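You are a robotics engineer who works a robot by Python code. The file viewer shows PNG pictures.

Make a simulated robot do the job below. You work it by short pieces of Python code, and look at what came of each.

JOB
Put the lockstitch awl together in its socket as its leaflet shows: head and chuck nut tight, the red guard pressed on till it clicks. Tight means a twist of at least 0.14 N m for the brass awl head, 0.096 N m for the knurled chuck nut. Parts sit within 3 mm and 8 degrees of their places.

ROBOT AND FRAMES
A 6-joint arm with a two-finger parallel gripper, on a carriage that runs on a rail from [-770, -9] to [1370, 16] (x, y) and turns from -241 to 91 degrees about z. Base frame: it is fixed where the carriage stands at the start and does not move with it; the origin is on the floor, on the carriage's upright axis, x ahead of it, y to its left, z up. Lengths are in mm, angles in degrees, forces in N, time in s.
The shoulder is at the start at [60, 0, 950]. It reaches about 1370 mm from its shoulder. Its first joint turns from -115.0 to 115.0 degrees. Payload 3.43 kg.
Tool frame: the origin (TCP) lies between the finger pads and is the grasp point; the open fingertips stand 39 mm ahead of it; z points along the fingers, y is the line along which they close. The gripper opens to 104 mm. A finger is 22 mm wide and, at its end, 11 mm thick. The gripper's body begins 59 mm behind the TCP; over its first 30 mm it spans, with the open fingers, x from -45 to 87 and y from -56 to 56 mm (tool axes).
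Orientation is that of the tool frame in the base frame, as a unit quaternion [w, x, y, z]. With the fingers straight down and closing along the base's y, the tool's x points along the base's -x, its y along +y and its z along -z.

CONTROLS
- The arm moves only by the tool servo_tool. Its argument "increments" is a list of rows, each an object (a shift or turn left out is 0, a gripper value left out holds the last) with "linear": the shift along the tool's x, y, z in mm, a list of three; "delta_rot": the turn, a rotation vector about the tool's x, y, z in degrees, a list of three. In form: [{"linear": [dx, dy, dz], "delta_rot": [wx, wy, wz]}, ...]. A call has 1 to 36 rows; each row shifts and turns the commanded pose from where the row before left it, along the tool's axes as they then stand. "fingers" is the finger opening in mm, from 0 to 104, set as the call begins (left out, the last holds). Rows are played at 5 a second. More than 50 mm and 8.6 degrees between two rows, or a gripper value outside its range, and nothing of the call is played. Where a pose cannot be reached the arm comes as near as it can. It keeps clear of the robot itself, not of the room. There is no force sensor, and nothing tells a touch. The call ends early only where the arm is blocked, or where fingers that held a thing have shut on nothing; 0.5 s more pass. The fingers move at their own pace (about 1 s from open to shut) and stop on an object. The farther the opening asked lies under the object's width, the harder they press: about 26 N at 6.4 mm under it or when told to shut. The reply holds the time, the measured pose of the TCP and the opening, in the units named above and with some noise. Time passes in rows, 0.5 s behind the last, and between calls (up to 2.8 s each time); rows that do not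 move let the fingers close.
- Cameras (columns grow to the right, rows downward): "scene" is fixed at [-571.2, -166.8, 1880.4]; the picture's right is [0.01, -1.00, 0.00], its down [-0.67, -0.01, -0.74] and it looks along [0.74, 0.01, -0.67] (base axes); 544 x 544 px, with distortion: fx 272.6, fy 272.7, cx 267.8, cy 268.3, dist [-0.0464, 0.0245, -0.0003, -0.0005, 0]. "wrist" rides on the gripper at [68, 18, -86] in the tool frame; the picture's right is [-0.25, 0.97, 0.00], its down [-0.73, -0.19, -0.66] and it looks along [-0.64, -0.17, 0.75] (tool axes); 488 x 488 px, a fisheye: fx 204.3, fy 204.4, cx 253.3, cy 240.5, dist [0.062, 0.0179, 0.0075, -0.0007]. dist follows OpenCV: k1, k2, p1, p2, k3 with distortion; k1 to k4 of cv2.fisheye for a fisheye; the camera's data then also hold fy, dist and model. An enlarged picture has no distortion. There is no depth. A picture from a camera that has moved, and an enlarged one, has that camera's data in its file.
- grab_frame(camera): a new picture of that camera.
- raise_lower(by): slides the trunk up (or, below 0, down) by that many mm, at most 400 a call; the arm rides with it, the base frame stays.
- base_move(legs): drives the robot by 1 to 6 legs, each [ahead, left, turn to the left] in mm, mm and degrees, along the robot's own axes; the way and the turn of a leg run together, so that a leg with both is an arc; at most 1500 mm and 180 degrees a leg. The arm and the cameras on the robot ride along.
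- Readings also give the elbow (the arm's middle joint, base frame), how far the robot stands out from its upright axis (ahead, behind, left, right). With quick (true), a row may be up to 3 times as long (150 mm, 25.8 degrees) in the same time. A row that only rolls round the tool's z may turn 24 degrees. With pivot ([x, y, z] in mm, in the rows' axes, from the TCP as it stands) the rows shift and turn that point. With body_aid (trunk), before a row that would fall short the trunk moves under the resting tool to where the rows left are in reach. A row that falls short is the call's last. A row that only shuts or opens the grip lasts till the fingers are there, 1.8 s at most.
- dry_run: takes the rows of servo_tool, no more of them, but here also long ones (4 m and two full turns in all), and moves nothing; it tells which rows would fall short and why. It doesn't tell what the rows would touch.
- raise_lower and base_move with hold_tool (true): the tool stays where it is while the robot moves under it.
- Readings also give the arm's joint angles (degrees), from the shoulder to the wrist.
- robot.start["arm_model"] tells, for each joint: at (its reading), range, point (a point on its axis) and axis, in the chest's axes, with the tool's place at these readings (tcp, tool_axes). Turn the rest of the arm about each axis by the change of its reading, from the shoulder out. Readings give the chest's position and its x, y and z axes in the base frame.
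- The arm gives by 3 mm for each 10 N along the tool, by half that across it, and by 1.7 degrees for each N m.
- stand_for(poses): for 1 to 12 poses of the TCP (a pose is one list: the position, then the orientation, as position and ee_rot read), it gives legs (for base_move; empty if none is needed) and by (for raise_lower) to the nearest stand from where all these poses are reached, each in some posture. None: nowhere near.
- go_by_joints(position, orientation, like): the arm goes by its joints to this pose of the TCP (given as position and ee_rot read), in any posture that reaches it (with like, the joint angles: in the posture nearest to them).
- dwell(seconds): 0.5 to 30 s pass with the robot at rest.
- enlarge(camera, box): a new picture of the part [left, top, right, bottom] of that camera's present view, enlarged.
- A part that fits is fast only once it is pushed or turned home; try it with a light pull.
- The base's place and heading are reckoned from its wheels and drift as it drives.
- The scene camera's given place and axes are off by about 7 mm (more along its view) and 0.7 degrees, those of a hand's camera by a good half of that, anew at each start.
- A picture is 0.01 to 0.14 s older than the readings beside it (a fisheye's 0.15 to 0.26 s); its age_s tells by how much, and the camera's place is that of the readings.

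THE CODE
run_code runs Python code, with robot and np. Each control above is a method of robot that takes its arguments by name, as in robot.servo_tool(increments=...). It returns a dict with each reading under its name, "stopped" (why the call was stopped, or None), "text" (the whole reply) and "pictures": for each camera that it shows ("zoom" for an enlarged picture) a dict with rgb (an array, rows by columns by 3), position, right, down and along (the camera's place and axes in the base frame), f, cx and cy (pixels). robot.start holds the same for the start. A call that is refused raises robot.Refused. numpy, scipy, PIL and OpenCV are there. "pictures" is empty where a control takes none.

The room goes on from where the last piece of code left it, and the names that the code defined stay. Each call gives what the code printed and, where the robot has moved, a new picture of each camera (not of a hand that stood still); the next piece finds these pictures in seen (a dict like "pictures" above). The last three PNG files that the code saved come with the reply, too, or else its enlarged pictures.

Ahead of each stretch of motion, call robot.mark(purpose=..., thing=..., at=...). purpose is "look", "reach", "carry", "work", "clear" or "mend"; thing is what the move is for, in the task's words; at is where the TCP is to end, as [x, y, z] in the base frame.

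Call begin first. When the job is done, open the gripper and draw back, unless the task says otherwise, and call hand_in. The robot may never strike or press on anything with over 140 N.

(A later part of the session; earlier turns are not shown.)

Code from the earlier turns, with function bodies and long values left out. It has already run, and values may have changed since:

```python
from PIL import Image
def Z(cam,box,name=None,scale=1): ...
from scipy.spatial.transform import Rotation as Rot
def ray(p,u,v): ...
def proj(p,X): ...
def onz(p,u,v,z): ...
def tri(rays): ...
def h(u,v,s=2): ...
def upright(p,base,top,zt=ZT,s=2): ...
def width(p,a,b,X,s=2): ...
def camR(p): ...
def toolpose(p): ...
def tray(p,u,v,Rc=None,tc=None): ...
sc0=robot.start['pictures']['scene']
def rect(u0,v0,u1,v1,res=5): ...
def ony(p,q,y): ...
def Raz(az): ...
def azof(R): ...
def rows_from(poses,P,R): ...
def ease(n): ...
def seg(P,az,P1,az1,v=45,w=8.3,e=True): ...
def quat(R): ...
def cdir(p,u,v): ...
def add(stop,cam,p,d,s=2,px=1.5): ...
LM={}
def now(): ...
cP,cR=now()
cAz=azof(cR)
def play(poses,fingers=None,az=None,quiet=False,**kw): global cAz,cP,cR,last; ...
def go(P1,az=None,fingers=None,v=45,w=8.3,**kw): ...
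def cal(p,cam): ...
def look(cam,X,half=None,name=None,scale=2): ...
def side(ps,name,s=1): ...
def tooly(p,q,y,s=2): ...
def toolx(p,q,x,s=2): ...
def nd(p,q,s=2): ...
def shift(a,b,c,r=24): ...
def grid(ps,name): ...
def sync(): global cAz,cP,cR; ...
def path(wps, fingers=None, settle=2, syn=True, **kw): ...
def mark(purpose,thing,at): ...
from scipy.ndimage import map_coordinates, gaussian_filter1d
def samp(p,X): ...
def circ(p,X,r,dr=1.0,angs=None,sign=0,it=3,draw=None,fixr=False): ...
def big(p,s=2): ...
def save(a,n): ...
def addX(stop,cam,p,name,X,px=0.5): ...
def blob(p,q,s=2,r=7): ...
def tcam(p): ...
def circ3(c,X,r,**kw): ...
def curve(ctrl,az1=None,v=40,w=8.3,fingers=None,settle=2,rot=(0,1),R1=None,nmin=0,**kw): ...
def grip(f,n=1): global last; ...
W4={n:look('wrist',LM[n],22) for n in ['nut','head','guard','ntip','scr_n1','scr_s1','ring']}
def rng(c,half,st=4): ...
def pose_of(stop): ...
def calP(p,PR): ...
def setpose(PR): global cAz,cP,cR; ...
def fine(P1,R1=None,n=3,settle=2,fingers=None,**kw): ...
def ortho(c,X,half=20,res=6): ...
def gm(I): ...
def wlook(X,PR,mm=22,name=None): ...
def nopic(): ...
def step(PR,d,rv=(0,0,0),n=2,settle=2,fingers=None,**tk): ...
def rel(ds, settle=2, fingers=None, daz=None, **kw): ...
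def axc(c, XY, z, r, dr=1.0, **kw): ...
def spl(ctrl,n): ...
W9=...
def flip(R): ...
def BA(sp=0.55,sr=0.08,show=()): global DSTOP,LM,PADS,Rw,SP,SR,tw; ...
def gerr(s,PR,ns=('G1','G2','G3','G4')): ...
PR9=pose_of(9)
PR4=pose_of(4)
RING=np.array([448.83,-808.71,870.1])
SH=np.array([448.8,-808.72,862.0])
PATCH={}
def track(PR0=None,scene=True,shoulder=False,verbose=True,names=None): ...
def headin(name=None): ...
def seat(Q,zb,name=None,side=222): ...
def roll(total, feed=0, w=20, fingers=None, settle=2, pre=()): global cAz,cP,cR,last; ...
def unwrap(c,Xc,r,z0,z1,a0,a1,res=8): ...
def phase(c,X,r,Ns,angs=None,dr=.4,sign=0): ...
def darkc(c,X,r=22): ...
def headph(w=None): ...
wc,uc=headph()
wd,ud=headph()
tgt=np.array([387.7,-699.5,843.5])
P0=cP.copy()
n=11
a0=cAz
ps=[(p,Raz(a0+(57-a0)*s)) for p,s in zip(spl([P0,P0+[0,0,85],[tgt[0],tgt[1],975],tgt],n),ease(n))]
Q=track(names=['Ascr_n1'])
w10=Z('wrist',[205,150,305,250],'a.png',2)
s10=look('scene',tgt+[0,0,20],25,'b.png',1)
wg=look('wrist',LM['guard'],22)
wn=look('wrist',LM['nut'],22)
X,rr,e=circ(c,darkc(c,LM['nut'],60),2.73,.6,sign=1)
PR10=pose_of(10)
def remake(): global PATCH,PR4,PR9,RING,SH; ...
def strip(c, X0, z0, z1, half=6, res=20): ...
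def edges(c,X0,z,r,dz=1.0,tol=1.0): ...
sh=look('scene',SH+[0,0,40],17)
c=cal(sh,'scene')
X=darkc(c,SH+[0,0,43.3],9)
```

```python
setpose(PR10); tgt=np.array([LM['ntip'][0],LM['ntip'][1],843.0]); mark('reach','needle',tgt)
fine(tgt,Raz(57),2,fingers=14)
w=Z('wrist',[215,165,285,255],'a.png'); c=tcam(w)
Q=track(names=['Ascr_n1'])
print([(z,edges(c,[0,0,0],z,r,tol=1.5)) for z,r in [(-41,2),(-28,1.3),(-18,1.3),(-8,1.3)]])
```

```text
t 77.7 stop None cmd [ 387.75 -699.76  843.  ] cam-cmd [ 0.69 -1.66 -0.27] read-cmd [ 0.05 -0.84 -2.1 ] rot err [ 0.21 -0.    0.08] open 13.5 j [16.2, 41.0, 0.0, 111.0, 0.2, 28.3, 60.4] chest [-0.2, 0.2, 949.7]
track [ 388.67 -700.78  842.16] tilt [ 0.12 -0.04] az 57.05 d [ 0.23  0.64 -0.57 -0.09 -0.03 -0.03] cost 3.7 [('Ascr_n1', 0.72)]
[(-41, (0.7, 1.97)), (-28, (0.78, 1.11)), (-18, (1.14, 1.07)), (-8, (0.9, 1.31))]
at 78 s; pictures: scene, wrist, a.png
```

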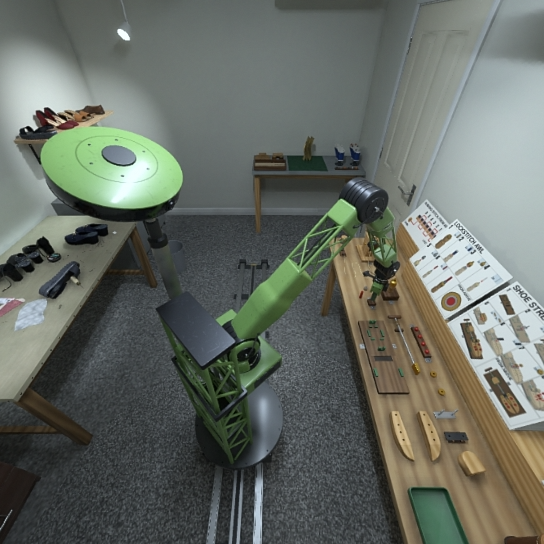

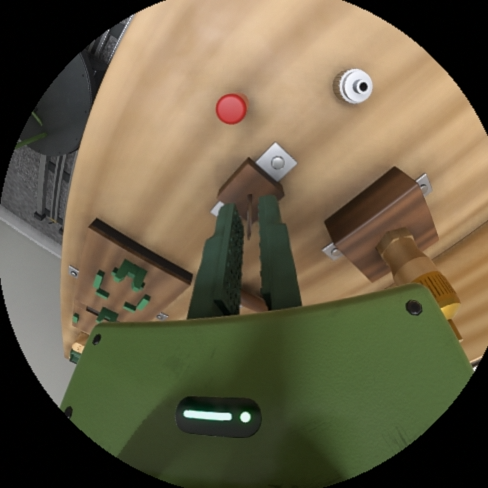

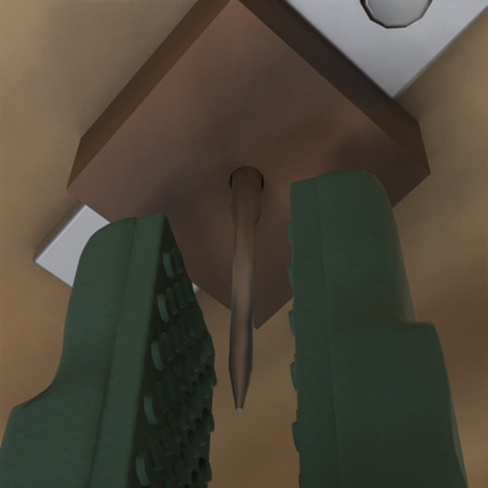

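```python
setpose(Q); mark('reach','needle',cP+cR@[0,-.8,0])
rel([cR@[0,-.8,0]],settle=0,quiet=True)
grip(0)
wa=Z('wrist',[215,150,285,240])
P0=cP.copy(); tgt=np.array([SH[0],SH[1],905.4+59+14]); mark('carry','needle',tgt)
ps=[(P0+[0,0,z],cR) for z in (2,7,14,24)]
ps+=[(p,Raz(57)) for p in spl([P0+[0,0,24],[P0[0],P0[1],1000],[tgt[0],tgt[1],1005],tgt],9)]
r=play(ps+[ps[-1]]*3,None,57)
Q=track()
w11=Z('wrist',[220,145,280,215]); s11=look('scene',SH+[0,0,60],17,'b.png',2); side([wa,w11],'a.png')
```

```text
t 79.0 open 2.4 None [ 387.33 -700.21  841.91]
t 82.3 stop None cmd [ 448.93 -808.9   978.4 ] cam-cmd [-2.28 -0.79 -0.36] read-cmd [-1.93 -1.5  -1.2 ] rot err [-0.32 -0.03  0.18] open 2.4 j [16.0, 40.3, 0.0, 88.9, -0.1, 50.6, 60.9] chest [-0.2, 0.2, 949.7]
track [ 447.82 -809.92  977.72] tilt [-0.29 -0.02] az 57.16 d [ 1.16 -0.23 -0.32  0.03  0.01 -0.01] cost 4.2 [('Ascr_n1', 0.96), ('Ascr_s1', 0.98), ('Anb1', 0.77)]
at 82 s; pictures: scene, wrist, b.png, a.png
```

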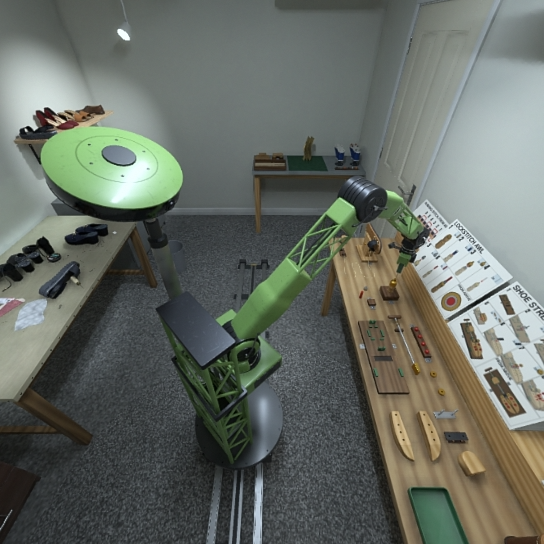

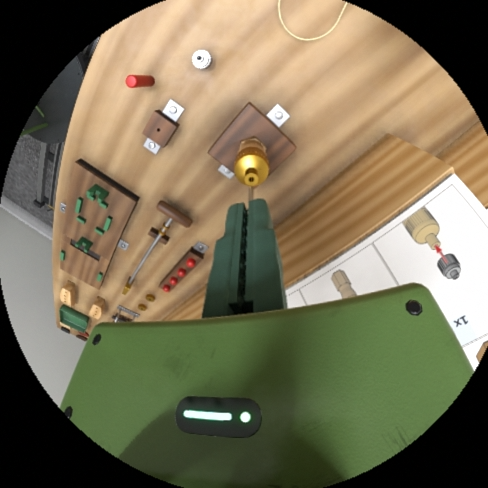

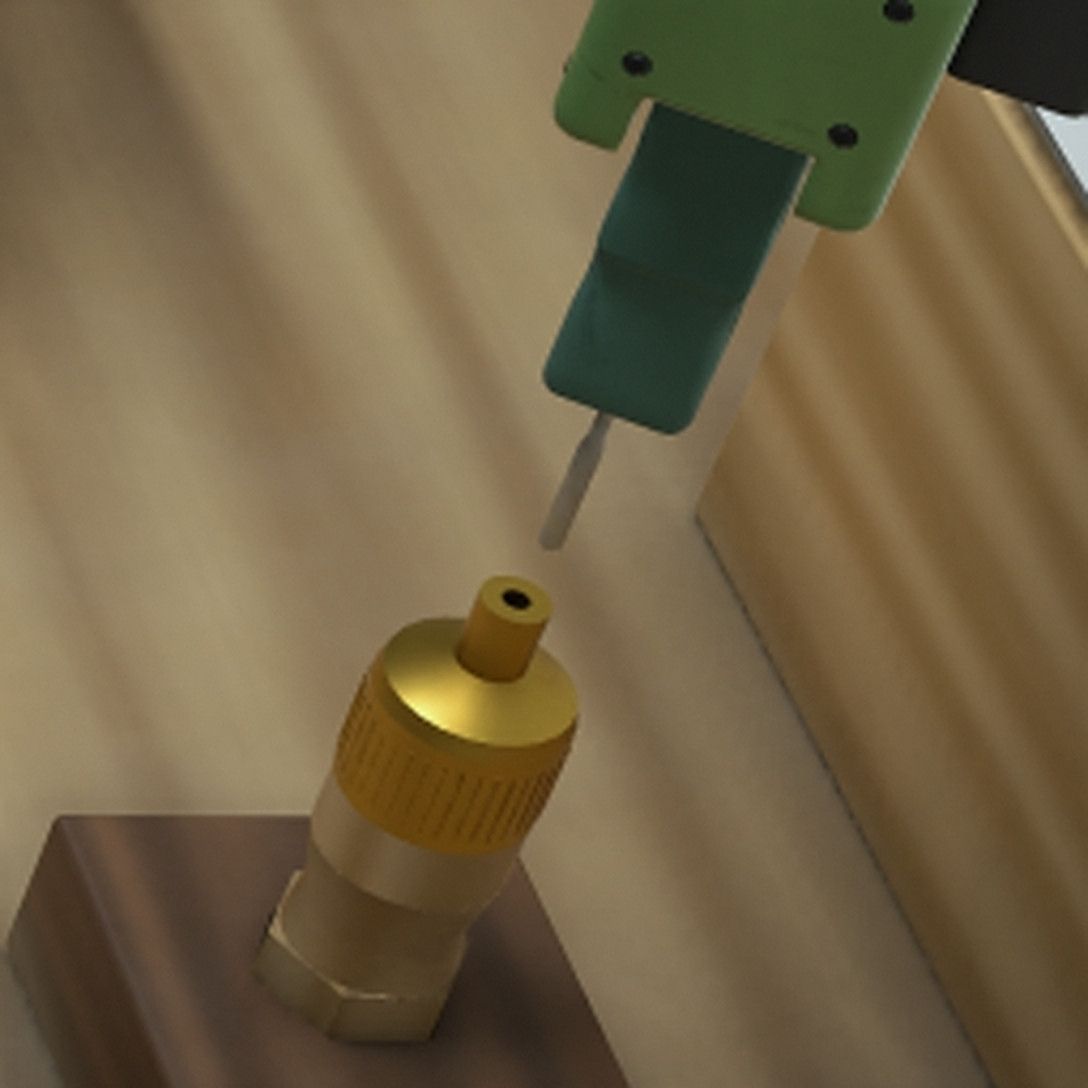

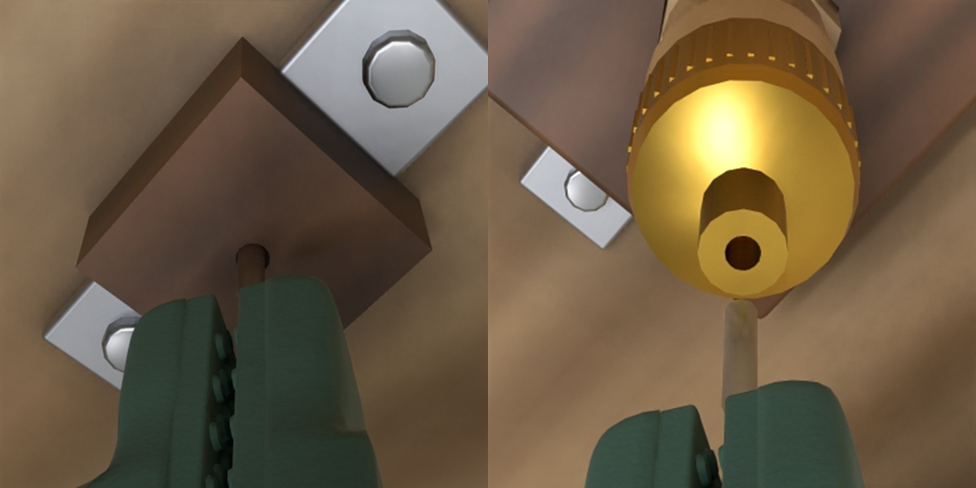

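```python
def avg(cam,box,n=4):
    ps=[Z(cam,box) for i in range(n)]; p=dict(ps[0]); p['rgb']=np.mean([q['rgb'] for q in ps],0).round().astype(np.uint8); return p
def sbox(X,hf=17):
    c=np.round(proj(cal(sc0,'scene'),X)); return [int(c[0]-hf),int(c[1]-hf),int(c[0]+hf),int(c[1]+hf)]
def lat(c,X):
    u=(np.array(X)-c['position'])[:2]; u/=np.linalg.norm(u); return np.array([u[1],-u[0]])
def toray(c,X): return c['position'],(X-c['position'])/np.linalg.norm(X-c['position'])
def axis_at(cs,X0,z,r,dz=1.5,tol=1.2):
    es=[edges(c,X0,z,r,dz,tol) for c in cs]; A=np.array([lat(c,X0) for c in cs])
    return np.append(np.array(X0[:2])+np.linalg.solve(A,[e[0] for e in es]),z),[e[1] for e in es]
def endz(c,X,r,z0,z1):
    I,t,zz,l=strip(c,X,z0,z1,0.6); g=np.linalg.norm(gaussian_filter1d(I.mean(1),3,axis=0,order=1),axis=1)
    v=c['position']-X; return zz[g.argmax()]+r*v[2]/np.hypot(v[0],v[1])
cw=calP(w11,Q); cs=cal(avg('scene',sbox(SH+[0,0,60])),'scene')
Hw,rw,e=circ(cw,onz(cw,255,253,905.5),2.31,.5,sign=1); Hs,rs,e2=circ(cs,darkc(cs,SH+[0,0,43.6],9),2.31,.6,sign=1); print(Hw,rw,Hs,rs)
HOLE,e=tri([toray(cw,Hw),toray(cs,Hs)]); print('hole',HOLE,e)
N0=Q[0]+Q[1]@[0,0,55]
for z in (922,926,930,934): print(axis_at([cw,cs],N0,z,2.0))
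X,_=axis_at([cw,cs],N0,924,2.0); print('end',endz(cw,X,2,910,918),endz(cs,X,2,913,921))
print('tips',toolx(w11,(207,405),PADS[0],1),toolx(w11,(238,397),PADS[0],1))
nopic()
```

```text
[ 449.15 -808.85  905.5 ] 2.3113383318520144 [ 449.23 -808.88  905.48] 2.193587196797715
hole [ 449.16 -808.84  905.55] [0.0, 0.0]
(array([ 448.07, -809.66,  922.  ]), [1.95, 1.85])
(array([ 448.08, -809.6 ,  926.  ]), [1.95, 1.93])
(array([ 448.08, -809.6 ,  930.  ]), [1.95, 1.91])
(array([ 448.07, -809.61,  934.  ]), [1.95, 1.89])
end 919.4290237697488 919.615221710229
tips [10.6  -1.48 20.25] [10.6   1.54 20.41]
at 82 s; pictures: none.png
```

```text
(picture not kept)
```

```python
NF=Q[1].T@(np.array([448.08,-809.61,919.5])-Q[0]); print(NF)
def nmeas(name='a.png',zs=(7,15)):
    global Q
    Q=track(); w=Z('wrist',[225,155,280,210]); cw=calP(w,Q); cs=cal(avg('scene',sbox(SH+[0,0,55]),3),'scene')
    N0=Q[0]+Q[1]@NF
    Hw,rw,e=circ(cw,HOLE,5.8,.5,angs=list(rng(42,125)),fixr=True); Hs,rs,e2=circ(cs,HOLE,5.8,.6,angs=rng(147,120),fixr=True)
    H,e=tri([toray(cw,Hw),toray(cs,Hs)])
    pts=[axis_at([cw,cs],N0,max(N0[2],HOLE[2])+z,1.95)[0] for z in zs]
    print('hole',H,e,'foot by pose',N0-HOLE,'needle-hole',[p-H for p in pts])
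    side([w,np.array(Image.fromarray(cs['rgb'][150:394,150:394]).resize((488,488),Image.LANCZOS))],name); return H,pts
mark('carry','needle',cP+[0,0,-10])
rel([[0,0,-2.5],[0,0,-6],[0,0,-9],[0,0,-10.5]])
H,pts=nmeas()
```

```text
[ 0.64 -0.12 58.22]
t 83.6 stop None cmd [ 448.93 -808.9   967.9 ] cam-cmd [ 0.15 -1.69 -0.03] read-cmd [-1.43 -2.5  -1.1 ] rot err [-0.22 -0.02  0.11] open 2.4 j [16.0, 40.7, 0.0, 89.3, -0.1, 49.7, 60.9] chest [-0.2, 0.2, 949.7]
track [ 447.83 -809.94  967.48] tilt [-0.19  0.05] az 57.14 d [-1.26  0.65 -0.39  0.03  0.07  0.03] cost 5.5 [('Ascr_n1', 0.97), ('Ascr_s1', 0.99), ('Anb1', 0.77)]
hole [ 449.25 -809.01  905.5 ] [0.01, 0.01] foot by pose [-1.13 -0.69  3.71] needle-hole [array([-1.17, -0.56, 10.76]), array([-1.18, -0.57, 18.76])]
at 84 s; pictures: scene, wrist, a.png
```

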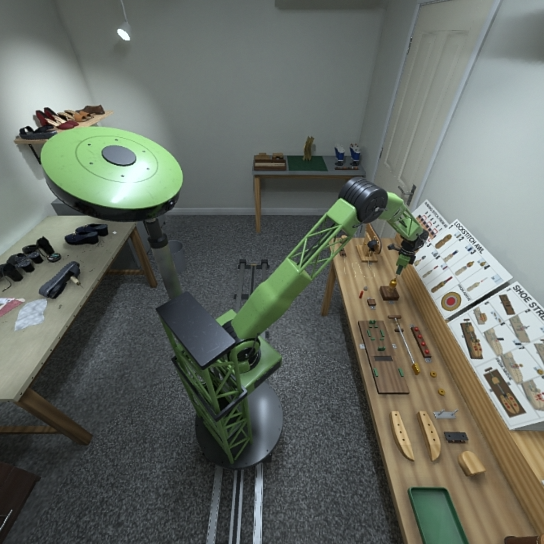

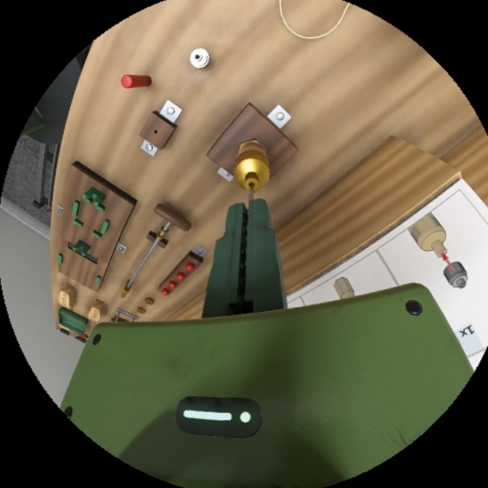

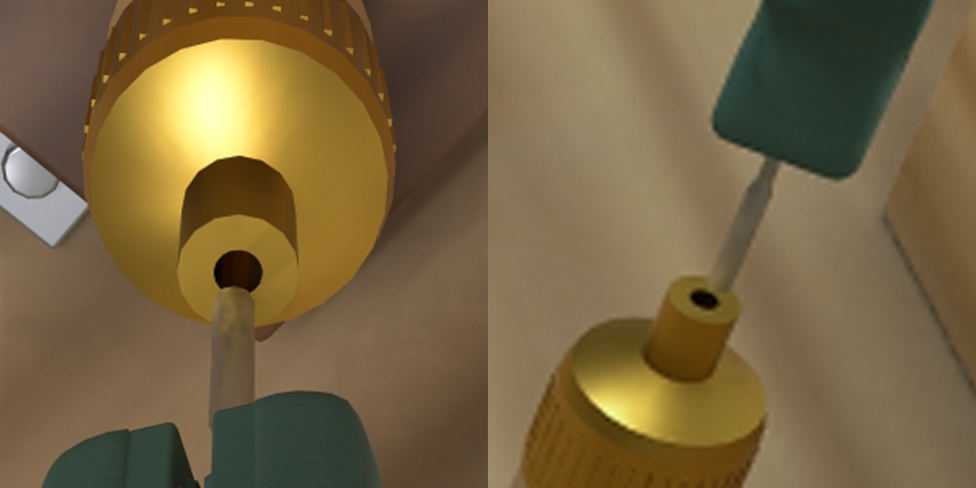

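```python
mark('carry','needle',cP+[1.1,.58,-2.4])
rel([[.55,.3,-1.2],[1.1,.58,-2.4]])
H,pts=nmeas()
```

```text
t 84.5 stop None cmd [ 450.03 -808.32  965.5 ] cam-cmd [-1.33 -0.    2.24] read-cmd [-1.83 -1.78  0.9 ] rot err [-0.25  0.03  0.09] open 2.4 j [15.9, 40.8, 0.0, 89.5, -0.1, 49.5, 61.0] chest [-0.2, 0.2, 949.7]
track [ 448.84 -808.62  965.59] tilt [-0.23  0.  ] az 57.16 d [ 0.14 -0.29 -2.15  0.02 -0.03  0.06] cost 11.6 [('Ascr_n1', 0.97), ('Ascr_s1', 0.95), ('Anb1', 0.78)]
hole [ 449.17 -808.96  905.52] [0.02, 0.02] foot by pose [-0.08  0.59  1.82] needle-hole [array([-0.1 ,  0.62,  8.85]), array([-0.1 ,  0.65, 16.85])]
at 85 s; pictures: scene, wrist, a.png
```

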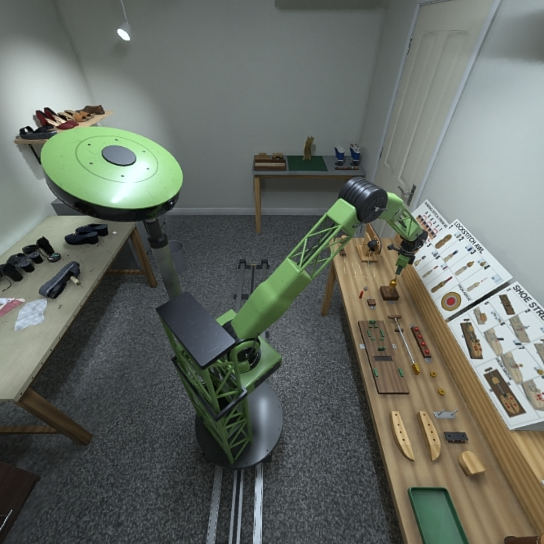

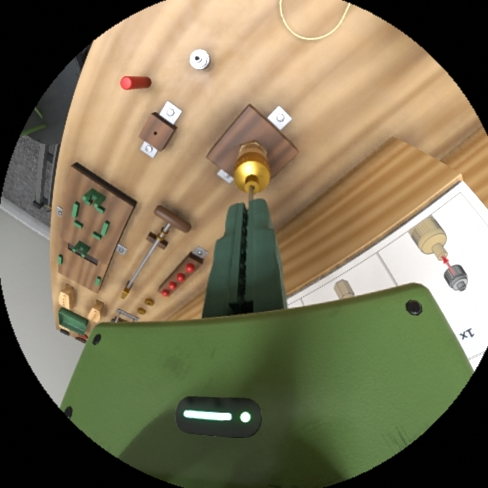

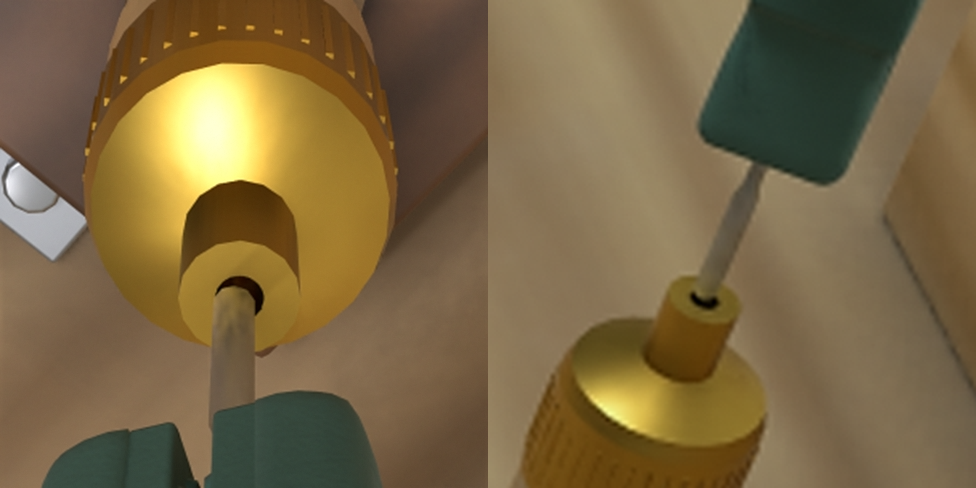

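```python
mark('carry','needle',cP+[.1,-.55,-4.2])
rel([[.1,-.55,-.4],[.1,-.55,-1.2],[.1,-.55,-2.2],[.1,-.55,-3.2],[.1,-.55,-4.2]])
H,pts=nmeas(zs=(8,13))
```

```text
t 86.0 stop None cmd [ 450.13 -808.87  961.3 ] cam-cmd [-0.48 -0.22  0.59] read-cmd [-0.83 -0.93  0.1 ] rot err [-0.23 -0.01  0.09] open 2.4 j [15.9, 41.0, 0.0, 89.5, -0.1, 49.2, 61.0] chest [-0.2, 0.2, 949.7]
track [ 449.24 -809.23  961.63] tilt [-0.23  0.05] az 57.15 d [-0.42 -0.14 -0.26  0.01  0.07  0.06] cost 2.3 [('Ascr_n1', 0.98), ('Ascr_s1', 0.98), ('Anb1', 0.78)]
hole [ 449.24 -808.98  905.41] [0.01, 0.01] foot by pose [ 0.27 -0.02 -2.14] needle-hole [array([0.24, 0.09, 8.14]), array([ 0.24,  0.09, 13.14])]
at 86 s; pictures: scene, wrist, a.png
```

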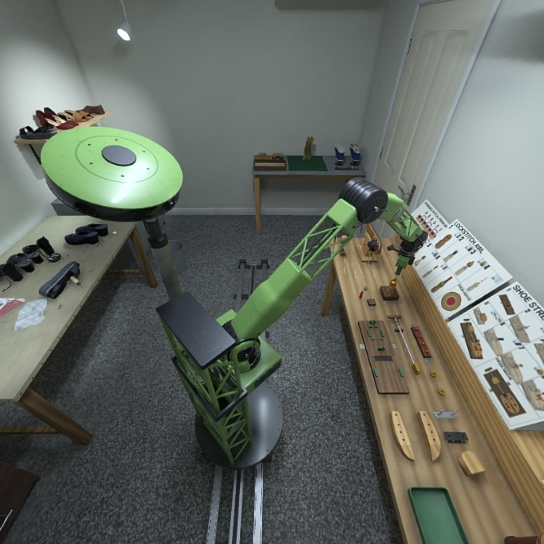

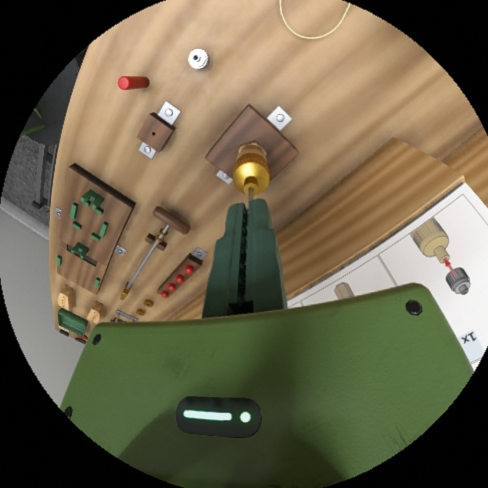

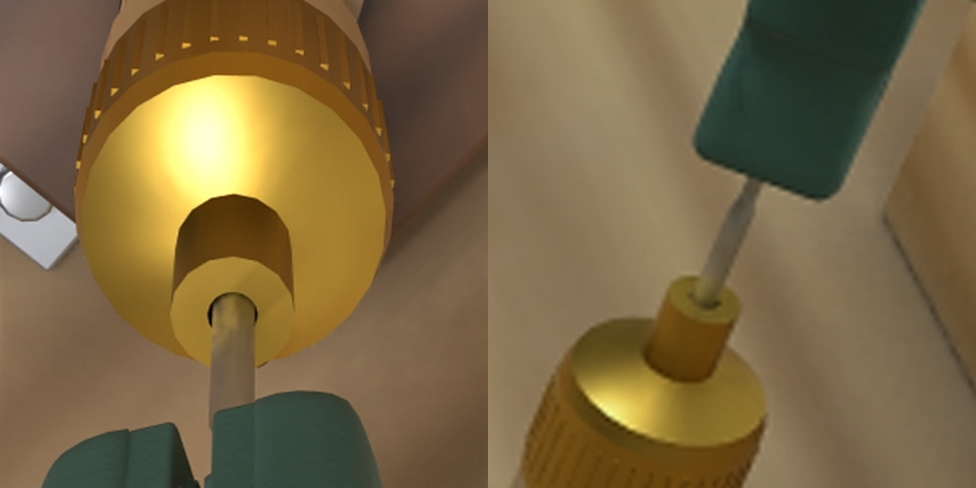

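```python
off=Q[0]-cP
mark('carry','needle',cP+[-.15,0,-15])
rel([[-.15,0,-2],[-.15,0,-5.5],[-.15,0,-9],[-.15,0,-12],[-.15,0,-14],[-.15,0,-15]])
Q=track(); print('give',Q[0]-cP-off,'depth',Q[0]+Q[1]@NF-HOLE)
look('scene',SH+[0,0,55],17,'a.png',1)
```

```text
t 87.7 stop None cmd [ 449.98 -808.87  946.3 ] cam-cmd [-1.1  -0.84  4.18] read-cmd [-1.48 -2.03  4.4 ] rot err [-0.29 -0.08  0.12] open 2.4 j [15.9, 41.7, 0.0, 89.9, -0.1, 48.1, 61.0] chest [-0.3, 0.5, 949.8]
track [ 449.24 -809.58  950.18] tilt [-0.32 -0.07] az 57.14 d [ 0.36  0.13 -0.3  -0.03  0.    0.02] cost 1.7 [('Ascr_n1', 0.98), ('Ascr_s1', 0.99), ('Anb1', 0.77)]
give [ 0.15 -0.34  3.55] depth [  0.4   -0.46 -13.59]
at 88 s; pictures: scene, wrist, a.png
```

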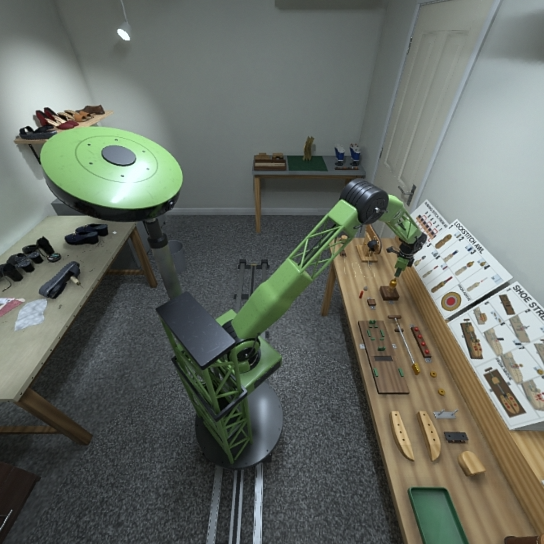

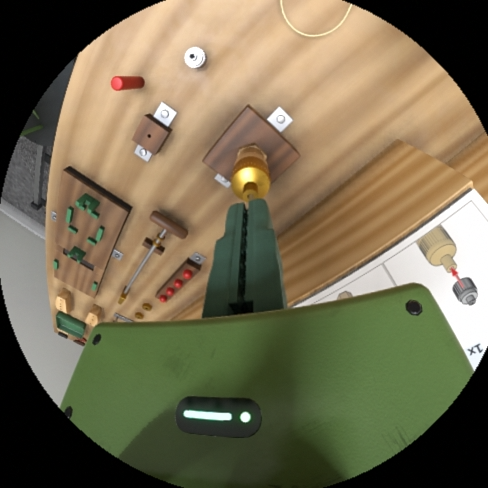

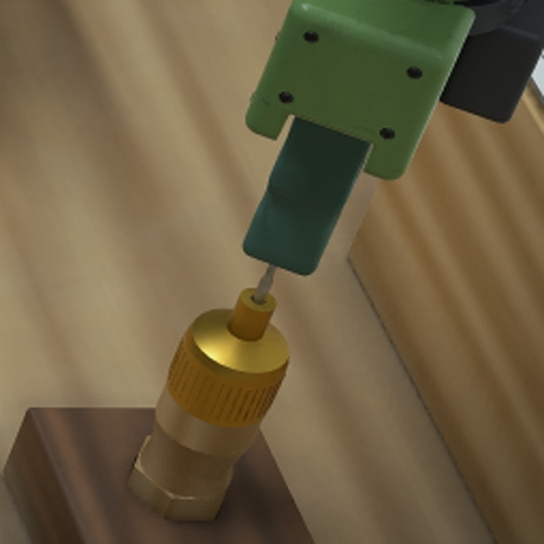

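```python
cP=cP+off; cR=Rot.from_rotvec([-.23,.03,.15],degrees=True).as_matrix()@cR   # the free pose, as the pictures show it
mark('clear','needle',cP+[0,0,4])
rel([[0,0,4]],settle=0,fingers=30,quiet=True)
wa=Z('wrist',[205,160,305,260]); Qa=track()
tgt=np.array([LM['nut'][0],LM['nut'][1],809.5]); mark('reach','chuck nut',tgt)
P0=cP.copy(); ps=[(p,Raz(57)) for p in spl([P0,P0+[22,36,12],[tgt[0],tgt[1],950],tgt],11)]
r=play(ps+[ps[-1]]*2,None,57)
Q=track(names=[None][:0] or ['Ascr_s1'])
w12=Z('wrist',[205,160,305,260]); s12=look('scene',[470,-750,880],30,'b.png',1); side([wa,w12],'a.png')
```

```text
track [ 449.71 -809.91  950.11] tilt [-0.26  0.06] az 56.63 d [-0.13  0.62 -1.08  0.12  0.09 -0.04] cost 8.3 [('Ascr_n1', 0.98), ('Ascr_s1', 0.97), ('Anb1', 0.77)]
t 91.2 stop None cmd [ 490.25 -693.48  809.5 ] cam-cmd [ 0.88 -0.99 -1.55] read-cmd [ 1.35 -1.02 -1.7 ] rot err [ 0.09  0.03 -0.37] open 29.8 j [9.3, 45.6, 0.0, 104.9, 0.3, 29.7, 67.7] chest [-0.2, 0.2, 949.7]
lost Ascr_s1 0.5351584
track [ 491.64 -694.37  808.46] tilt [0.1  0.04] az 56.62 d [ 0.52  0.11  0.51  0.01  0.02 -0.01] cost 1.9 []
at 91 s; pictures: scene, wrist, b.png, a.png
```

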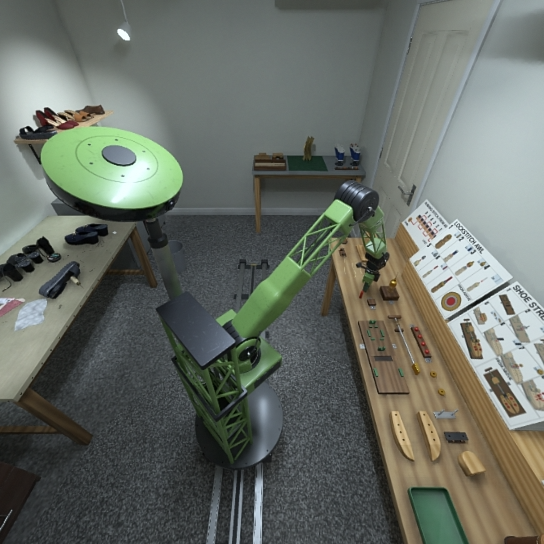

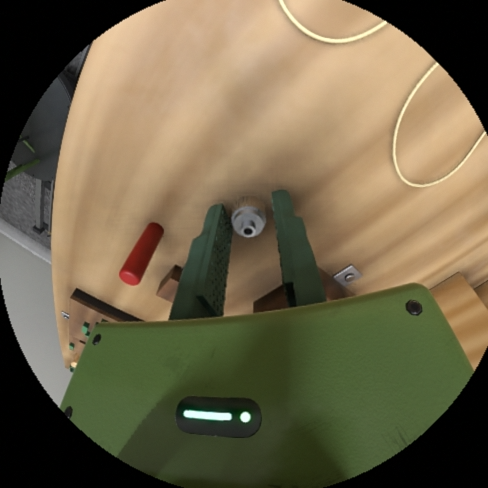

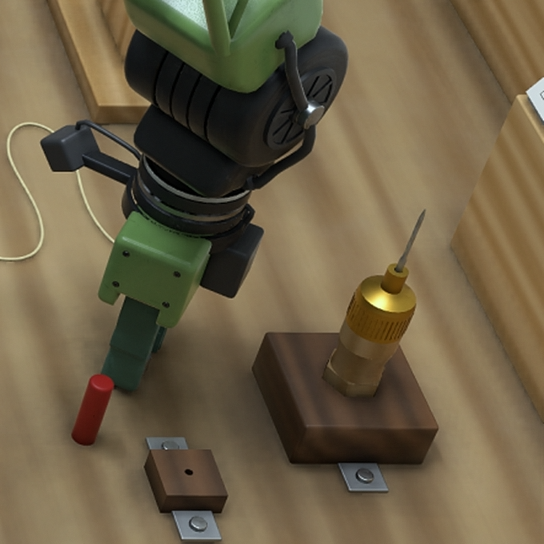

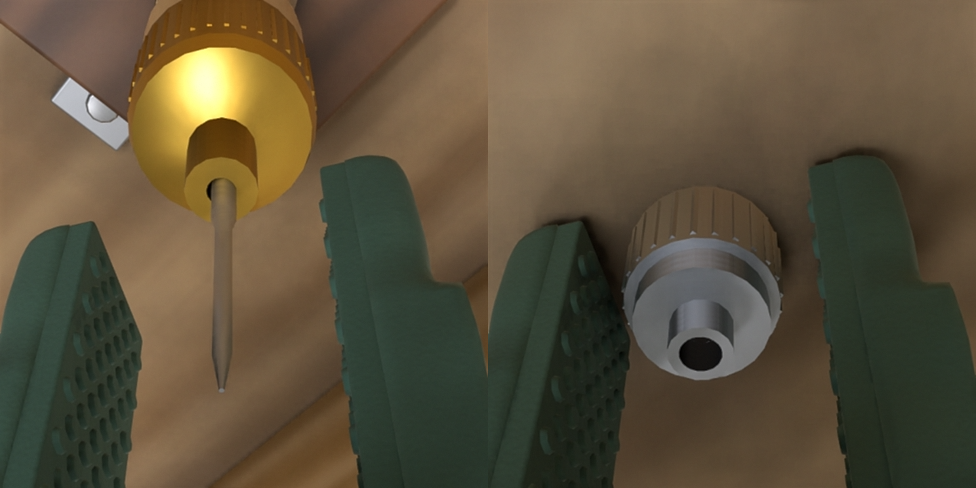

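```python
cs=cal(avg('scene',sbox(SH+[0,0,60]),4),'scene')
print('stem',circ(cs,HOLE,5.8,.8,angs=rng(147,120),fixr=True)[0]-HOLE,lat(cs,HOLE))
print([(z,edges(cs,HOLE,z,r,1.5,2.5)) for z,r in [(912,2),(922,1.3),(932,1.3),(943,1.3)]])
cw=calP(wa,Qa); print('wrist stem',circ(cw,HOLE,5.8,.8,angs=rng(42,120),fixr=True)[0]-HOLE,lat(cw,HOLE),[(z,edges(cw,HOLE,z,r,1.5,2.5)) for z,r in [(911,2),(924,1.3),(932,1.3),(943,1.3)]])
print('tip',tri([ray(cw,222,390),(HOLE,np.array([0,0,1.]))]))
c=tcam(w12); Xn,e=circ3(c,darkc(c,onz(c,212,354,-4),30),2.725,dr=.5,sign=1); print('nut top in hand',Xn,e,circ(c,Xn-[0,0,6],9.02,.5),circ(c,Xn-[0,0,10.5],10.51,.5,angs=rng(15,90),sign=-1))
side([np.array(Image.fromarray(cs['rgb'][150:394,150:394]).resize((732,732),Image.LANCZOS))],'a.png')
```

```text
stem [-0.01 -0.09  0.  ] [-0.53 -0.85]
[(912, (0.14, 1.89)), (922, (0.16, 1.23)), (932, (0.12, 1.25)), (943, (0.16, 1.23))]
wrist stem [ 0.31 -0.36  0.  ] [-0.64  0.77] [(911, (-0.94, 1.95)), (924, (-0.96, 1.29)), (932, (-0.98, 1.29)), (943, (-1.02, 1.29))]
tip (array([ 449.53, -809.27,  953.23]), [0.57, 0.57])
nut top in hand [ 8.42 -1.18  7.39] 0.08922142361887486 (array([ 8.7 , -1.37,  1.39]), np.float64(9.052263420724051), 0.1842762470069914) (array([ 8.68, -1.27, -3.11]), np.float64(10.109794175907636), 0.0908679877105385)
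at 91 s; pictures: a.png
```

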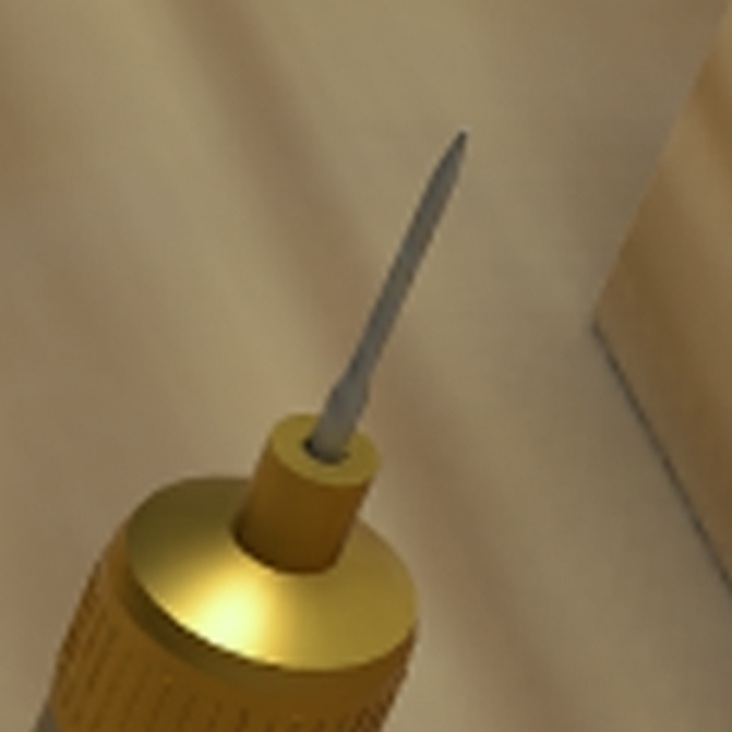

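```python
def nutin(w,q=None,X0=None,ph=False):
    c=tcam(w); X0=onz(c,*q,-4) if q is not None else np.array(X0,float)
    cand=[circ(c,X0+[a,b,0],2.725,.6,sign=1) for a in(-1,0,1) for b in(-.6,0,.6)]
    X,rr,e=min(cand,key=lambda t:t[2]+abs(t[1]-2.725)*.3); Xn=c['position']+(X-c['position'])*2.725/rr
    X2,r2,e2=circ(c,Xn-[0,0,6],9.02,.6,angs=list(rng(15,50))+list(rng(195,60)))
    k=9.02/r2; o=c['position']; Xn=o+(Xn-o)*k; X2=o+(X2-o)*k
    X3=circ(c,Xn-[0,0,23.6],10.71,.6,angs=rng(15,55),fixr=True)[0]
    print('nut top in hand',Xn,round(e,3),'shoulder',X2,'bottom',X3)
    if ph: print('phases: spigot',phase(c,Xn,4.17,[16],angs=np.arange(-70,100.),dr=.3),'shoulder',phase(c,X2,9.02,[20,24],dr=.35))
    return Xn
Xn=nutin(w12,(212,354)); print(Q[1].T@(LM['nut']-Q[0]))
```

```text
nut top in hand [-0.44  1.53 -5.13] 0.016 shoulder [ -0.47   1.52 -11.11] bottom [ -0.56   1.39 -28.73]
[-0.03 -1.64  3.89]
at 91 s; pictures: none, as the robot has not moved
```

```python
mark('reach','chuck nut',cP+cR@[-.4,-1.4,.5])
rel([cR@[-.4,-1.4,.5]],settle=1,fingers=17)
# the hand now stands on the nut's axis; keep the asked frame, which reached the socket about 1 mm short in x
P0=cP.copy(); tgt=np.array([449.5,-809.2,990.]); mark('carry','chuck nut',tgt)
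ps=[(P0+[0,0,z],Raz(57)) for z in (5,)]
n=24; pts=spl([P0+[0,0,5],[P0[0],P0[1],1020],[tgt[0],tgt[1],1015],tgt],n)
print(min(p[2]-29 for p in pts if np.hypot(*(p-tgt)[:2])<45))
ps+=[(p,Raz(57+180*s)) for p,s in zip(pts,ease(n))]
r=play(ps+[ps[-1]]*2,None,237)
Q=track()
w13=Z('wrist',[200,145,305,250],'a.png',2); s13=look('scene',[449,-809,950],20,'b.png',1)
Xn=nutin(w13,X0=[0,0,-4.6])
```

```text
t 91.8 stop None cmd [ 488.85 -693.06  809.  ] cam-cmd [ 1.19 -0.33  0.12] read-cmd [ 2.25 -0.64 -0.7 ] rot err [ 0.19 -0.14 -0.41] open 20.7 j [9.4, 45.5, 0.0, 105.1, 0.3, 29.5, 67.7] chest [-0.2, 0.2, 949.7]
961.0
t 97.3 stop None cmd [ 449.5 -809.2  990. ] cam-cmd [ 0.18 -0.43 -1.4 ] read-cmd [-0.6 -2.2  0. ] rot err [ 0.22 -0.24 -0.24] open 20.7 j [16.1, 39.8, 0.0, 88.1, 0.4, 52.1, -119.1] chest [-0.2, 0.2, 949.7]
track [ 448.41 -810.05  988.89] tilt [ 0.24 -0.17] az -123.37 d [-1.27 -0.42  0.29  0.02  0.07 -0.13] cost 8.4 [('Bscr_s2', 0.95), ('Bscr_n2', 0.88), ('Bscr_n1', 0.94)]
nut top in hand [-0.7   0.15 -4.53] 0.014 shoulder [ -0.73   0.15 -10.52] bottom [ -0.75   0.05 -28.13]
at 97 s; pictures: scene, wrist, a.png, b.png
```

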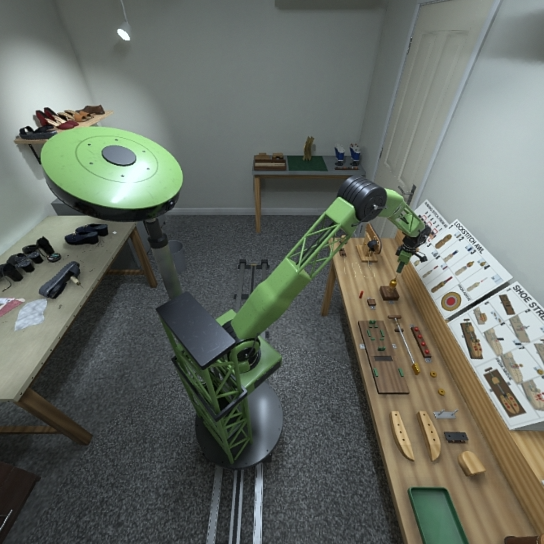

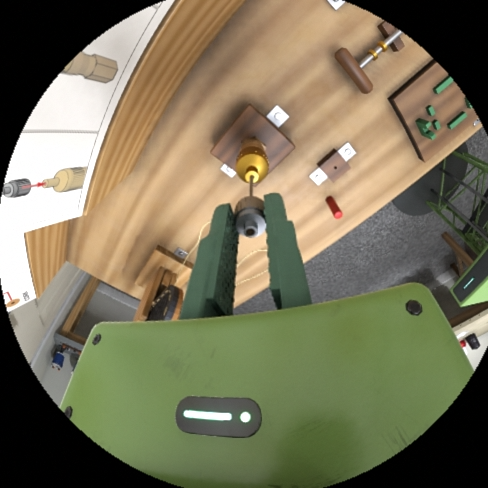

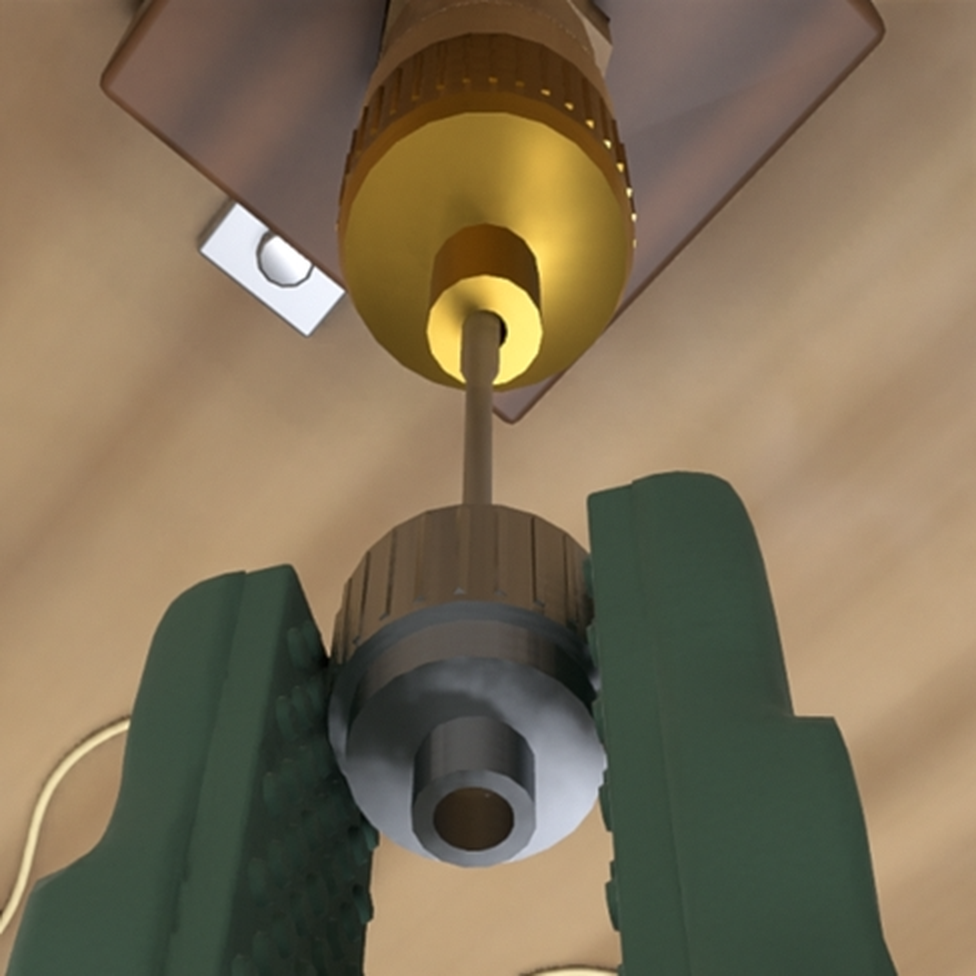

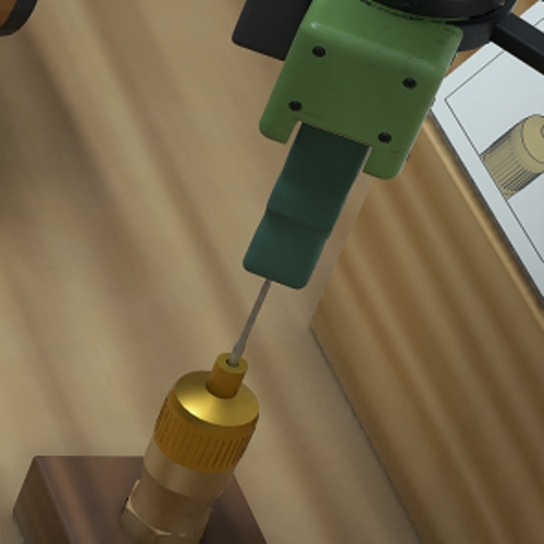

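```python
cw=calP(w13,Q); cs=cal(avg('scene',sbox(SH+[0,0,60]),3),'scene')
Hw,rw,e=circ(cw,HOLE,5.8,.8,angs=rng(222,130),fixr=True); Hs,rs,e2=circ(cs,HOLE,5.8,.8,angs=rng(147,120),fixr=True)
H,e=tri([toray(cw,Hw),toray(cs,Hs)]); print('stem',H,e)
for z,r in [(911,2),(924,1.3),(932,1.3)]: print(axis_at([cw,cs],HOLE,z,r))
NB=np.array([-.73,-.1,28.5]); print('nut bottom',Q[0]+Q[1]@NB); nopic()
```

```text
stem [ 449.1  -809.01  905.46] [0.11, 0.11]
(array([ 449.51, -809.22,  911.  ]), [1.95, 1.93])
(array([ 449.51, -809.25,  924.  ]), [1.23, 1.27])
(array([ 449.51, -809.22,  932.  ]), [1.25, 1.23])
nut bottom [ 448.98 -809.37  960.39]
at 97 s; pictures: none.png
```

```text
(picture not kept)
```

```python
setpose(Q); R1=Raz(cAz); tgt=np.array([449.25,-809.1,908.0])-R1@NB; mark('carry','chuck nut',tgt)
fine(tgt,R1,9)
Q=track(); w=Z('wrist',[200,160,305,265],'a.png'); Xn=nutin(w,X0=Xn); print('nut bottom',Q[0]+Q[1]@NB)
```

```text
t 99.7 stop None cmd [ 448.76 -809.65  936.5 ] cam-cmd [ 1.69 -1.11  1.39] read-cmd [ 0.94 -1.05  0.1 ] rot err [-0.28 -0.23  0.03] open 20.7 j [16.0, 42.3, 0.0, 90.5, 0.1, 46.9, -118.8] chest [-0.2, 0.2, 949.7]
track [ 449.07 -809.43  936.84] tilt [-0.25 -0.12] az -123.23 d [-1.38  1.34 -1.06  0.03  0.11  0.1 ] cost 16.4 [('Bscr_s2', 0.96), ('Bscr_n2', 0.95), ('Bscr_n1', 0.98)]
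nut top in hand [-0.72  0.16 -4.52] 0.018 shoulder [ -0.73   0.12 -10.49] bottom [ -0.75   0.   -28.12]
nut bottom [ 449.61 -809.    908.33]
at 100 s; pictures: scene, wrist, a.png
```

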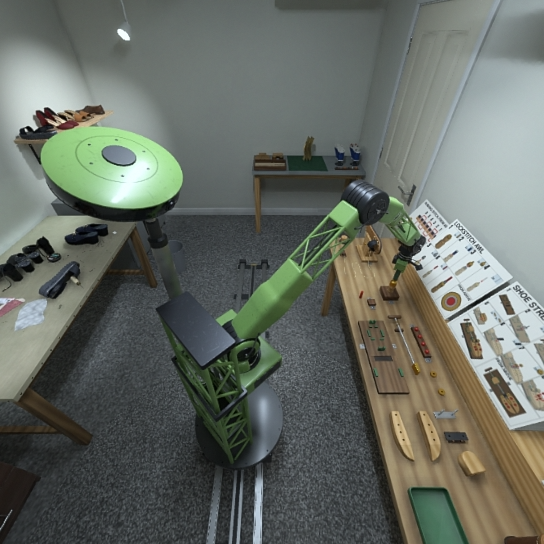

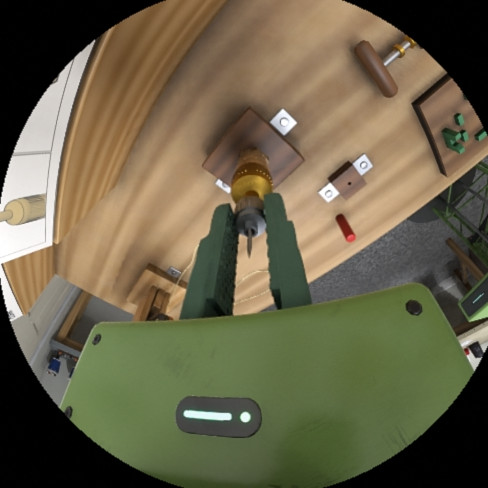

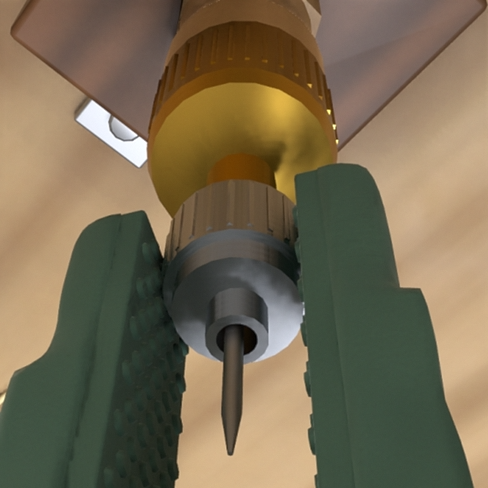

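```python
setpose(Q); mark('carry','chuck nut',cP+[-.45,-.05,-11.5])
rel([[-.45,-.05,-1.2],[-.45,-.05,-2.8],[-.45,-.05,-4.5],[-.45,-.05,-6.3]],settle=2)
Q=track(); print('nut bottom',Q[0]+Q[1]@NB,'give',Q[0]-cP)
if (Q[0]-cP)[2]<1.0:
    rel([[0,0,-1.8],[0,0,-3.6],[0,0,-5.2]],settle=2)
    Q=track(); print('nut bottom',Q[0]+Q[1]@NB,'give',Q[0]-cP)
w=Z('wrist',[200,160,305,265],'a.png'); Xn=nutin(w,X0=Xn)
```

```text
t 101.0 stop None cmd [ 448.62 -809.48  930.54] cam-cmd [ 2.09 -1.11 -0.07] read-cmd [ 0.58 -0.92 -0.94] rot err [-0.01 -0.17 -0.05] open 20.7 j [16.0, 42.6, 0.0, 90.8, 0.1, 46.3, -118.8] chest [-0.2, 0.2, 949.7]
track [ 448.81 -809.54  930.09] tilt [-0.35 -0.14] az -123.2 d [-1.89  1.05 -0.37 -0.09  0.15  0.08] cost 15.5 [('Bscr_s2', 0.98), ('Bscr_n2', 0.97), ('Bscr_n1', 0.98)]
nut bottom [ 449.37 -809.16  901.59] give [ 0.19 -0.06 -0.44]
t 102.1 stop None cmd [ 448.62 -809.48  925.34] cam-cmd [1.2  0.04 0.03] read-cmd [-0.52 -0.82 -0.14] rot err [-0.02  0.03 -0.08] open 20.7 j [16.0, 42.8, 0.0, 90.9, 0.1, 45.9, -118.8] chest [-0.2, 0.2, 949.7]
track [ 448.66 -809.23  925.42] tilt [-0.25 -0.05] az -123.2 d [-1.16  0.21  0.05  0.02  0.04  0.11] cost 5.1 [('Bscr_s2', 0.98), ('Bscr_n2', 0.99), ('Bscr_n1', 0.98)]
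nut bottom [ 449.17 -808.8   896.92] give [0.04 0.25 0.08]
nut top in hand [-0.68  0.16 -4.48] 0.018 shoulder [ -0.66   0.1  -10.45] bottom [ -0.74  -0.07 -28.08]
at 102 s; pictures: scene, wrist, a.png
```

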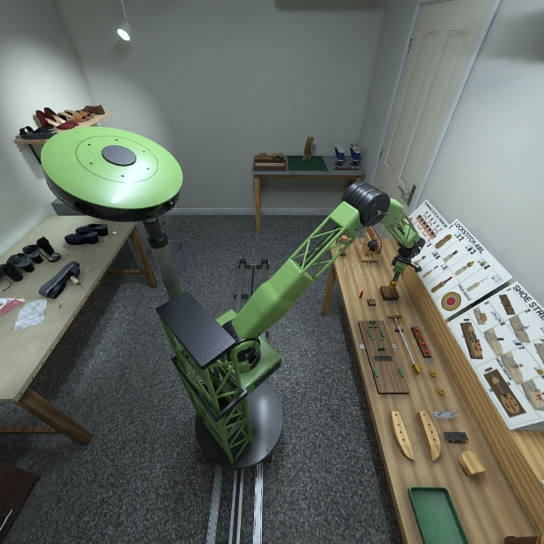

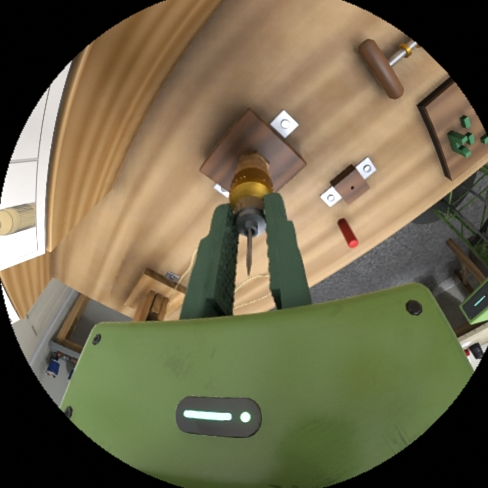

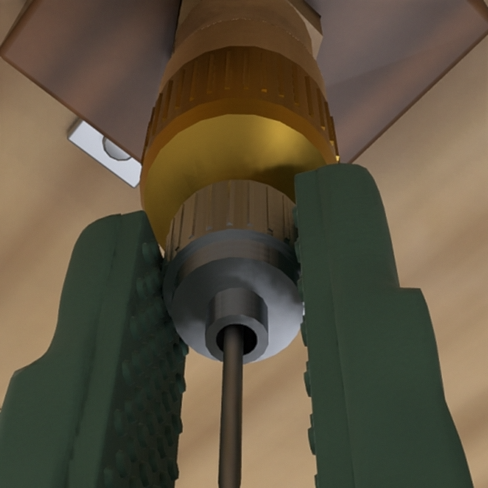

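```python
mark('carry','chuck nut',cP+[0,0,-2.5])
rel([[0,0,-1.3],[0,0,-2.5]],settle=2)
Q=track(); print('nut bottom',Q[0]+Q[1]@NB,'give',Q[0]-cP)
def nutph(X0=None):
    w=Z('wrist',[218,182,282,246]); Xn=nutin(w,X0=[0,0,-4.5] if X0 is None else X0,ph=True)
    u=unwrap(tcam(w),Xn,10.6,Xn[2]-22,Xn[2]-8,-45,75); return Xn,w,np.clip(u*100/u.mean(),0,255).astype(np.uint8)
Xn,wa,ua=nutph(Xn); side([wa],'a.png')
```

```text
t 103.0 stop None cmd [ 448.62 -809.48  922.84] cam-cmd [ 2.14 -1.42  3.65] read-cmd [-0.32 -0.22  1.16] rot err [ 0.08 -0.11 -0.1 ] open 20.7 j [16.0, 42.9, 0.0, 90.8, 0.1, 46.0, -118.9] chest [-0.3, 0.4, 949.8]
track [ 448.61 -809.77  925.51] tilt [-0.24 -0.12] az -123.21 d [-2.15  1.13 -0.97 -0.07  0.11  0.13] cost 18.4 [('Bscr_s2', 0.97), ('Bscr_n2', 0.98), ('Bscr_n1', 0.98)]
nut bottom [ 449.15 -809.34  897.01] give [-0.02 -0.3   2.67]
nut top in hand [-0.39  0.12 -4.13] 0.017 shoulder [ -0.46   0.1  -10.12] bottom [ -0.6   -0.13 -27.73]
phases: spigot {16: (-0.1, 0.014)} shoulder {20: (4.8, 0.014), 24: (5.1, 0.022)}
at 103 s; pictures: scene, wrist, a.png
```

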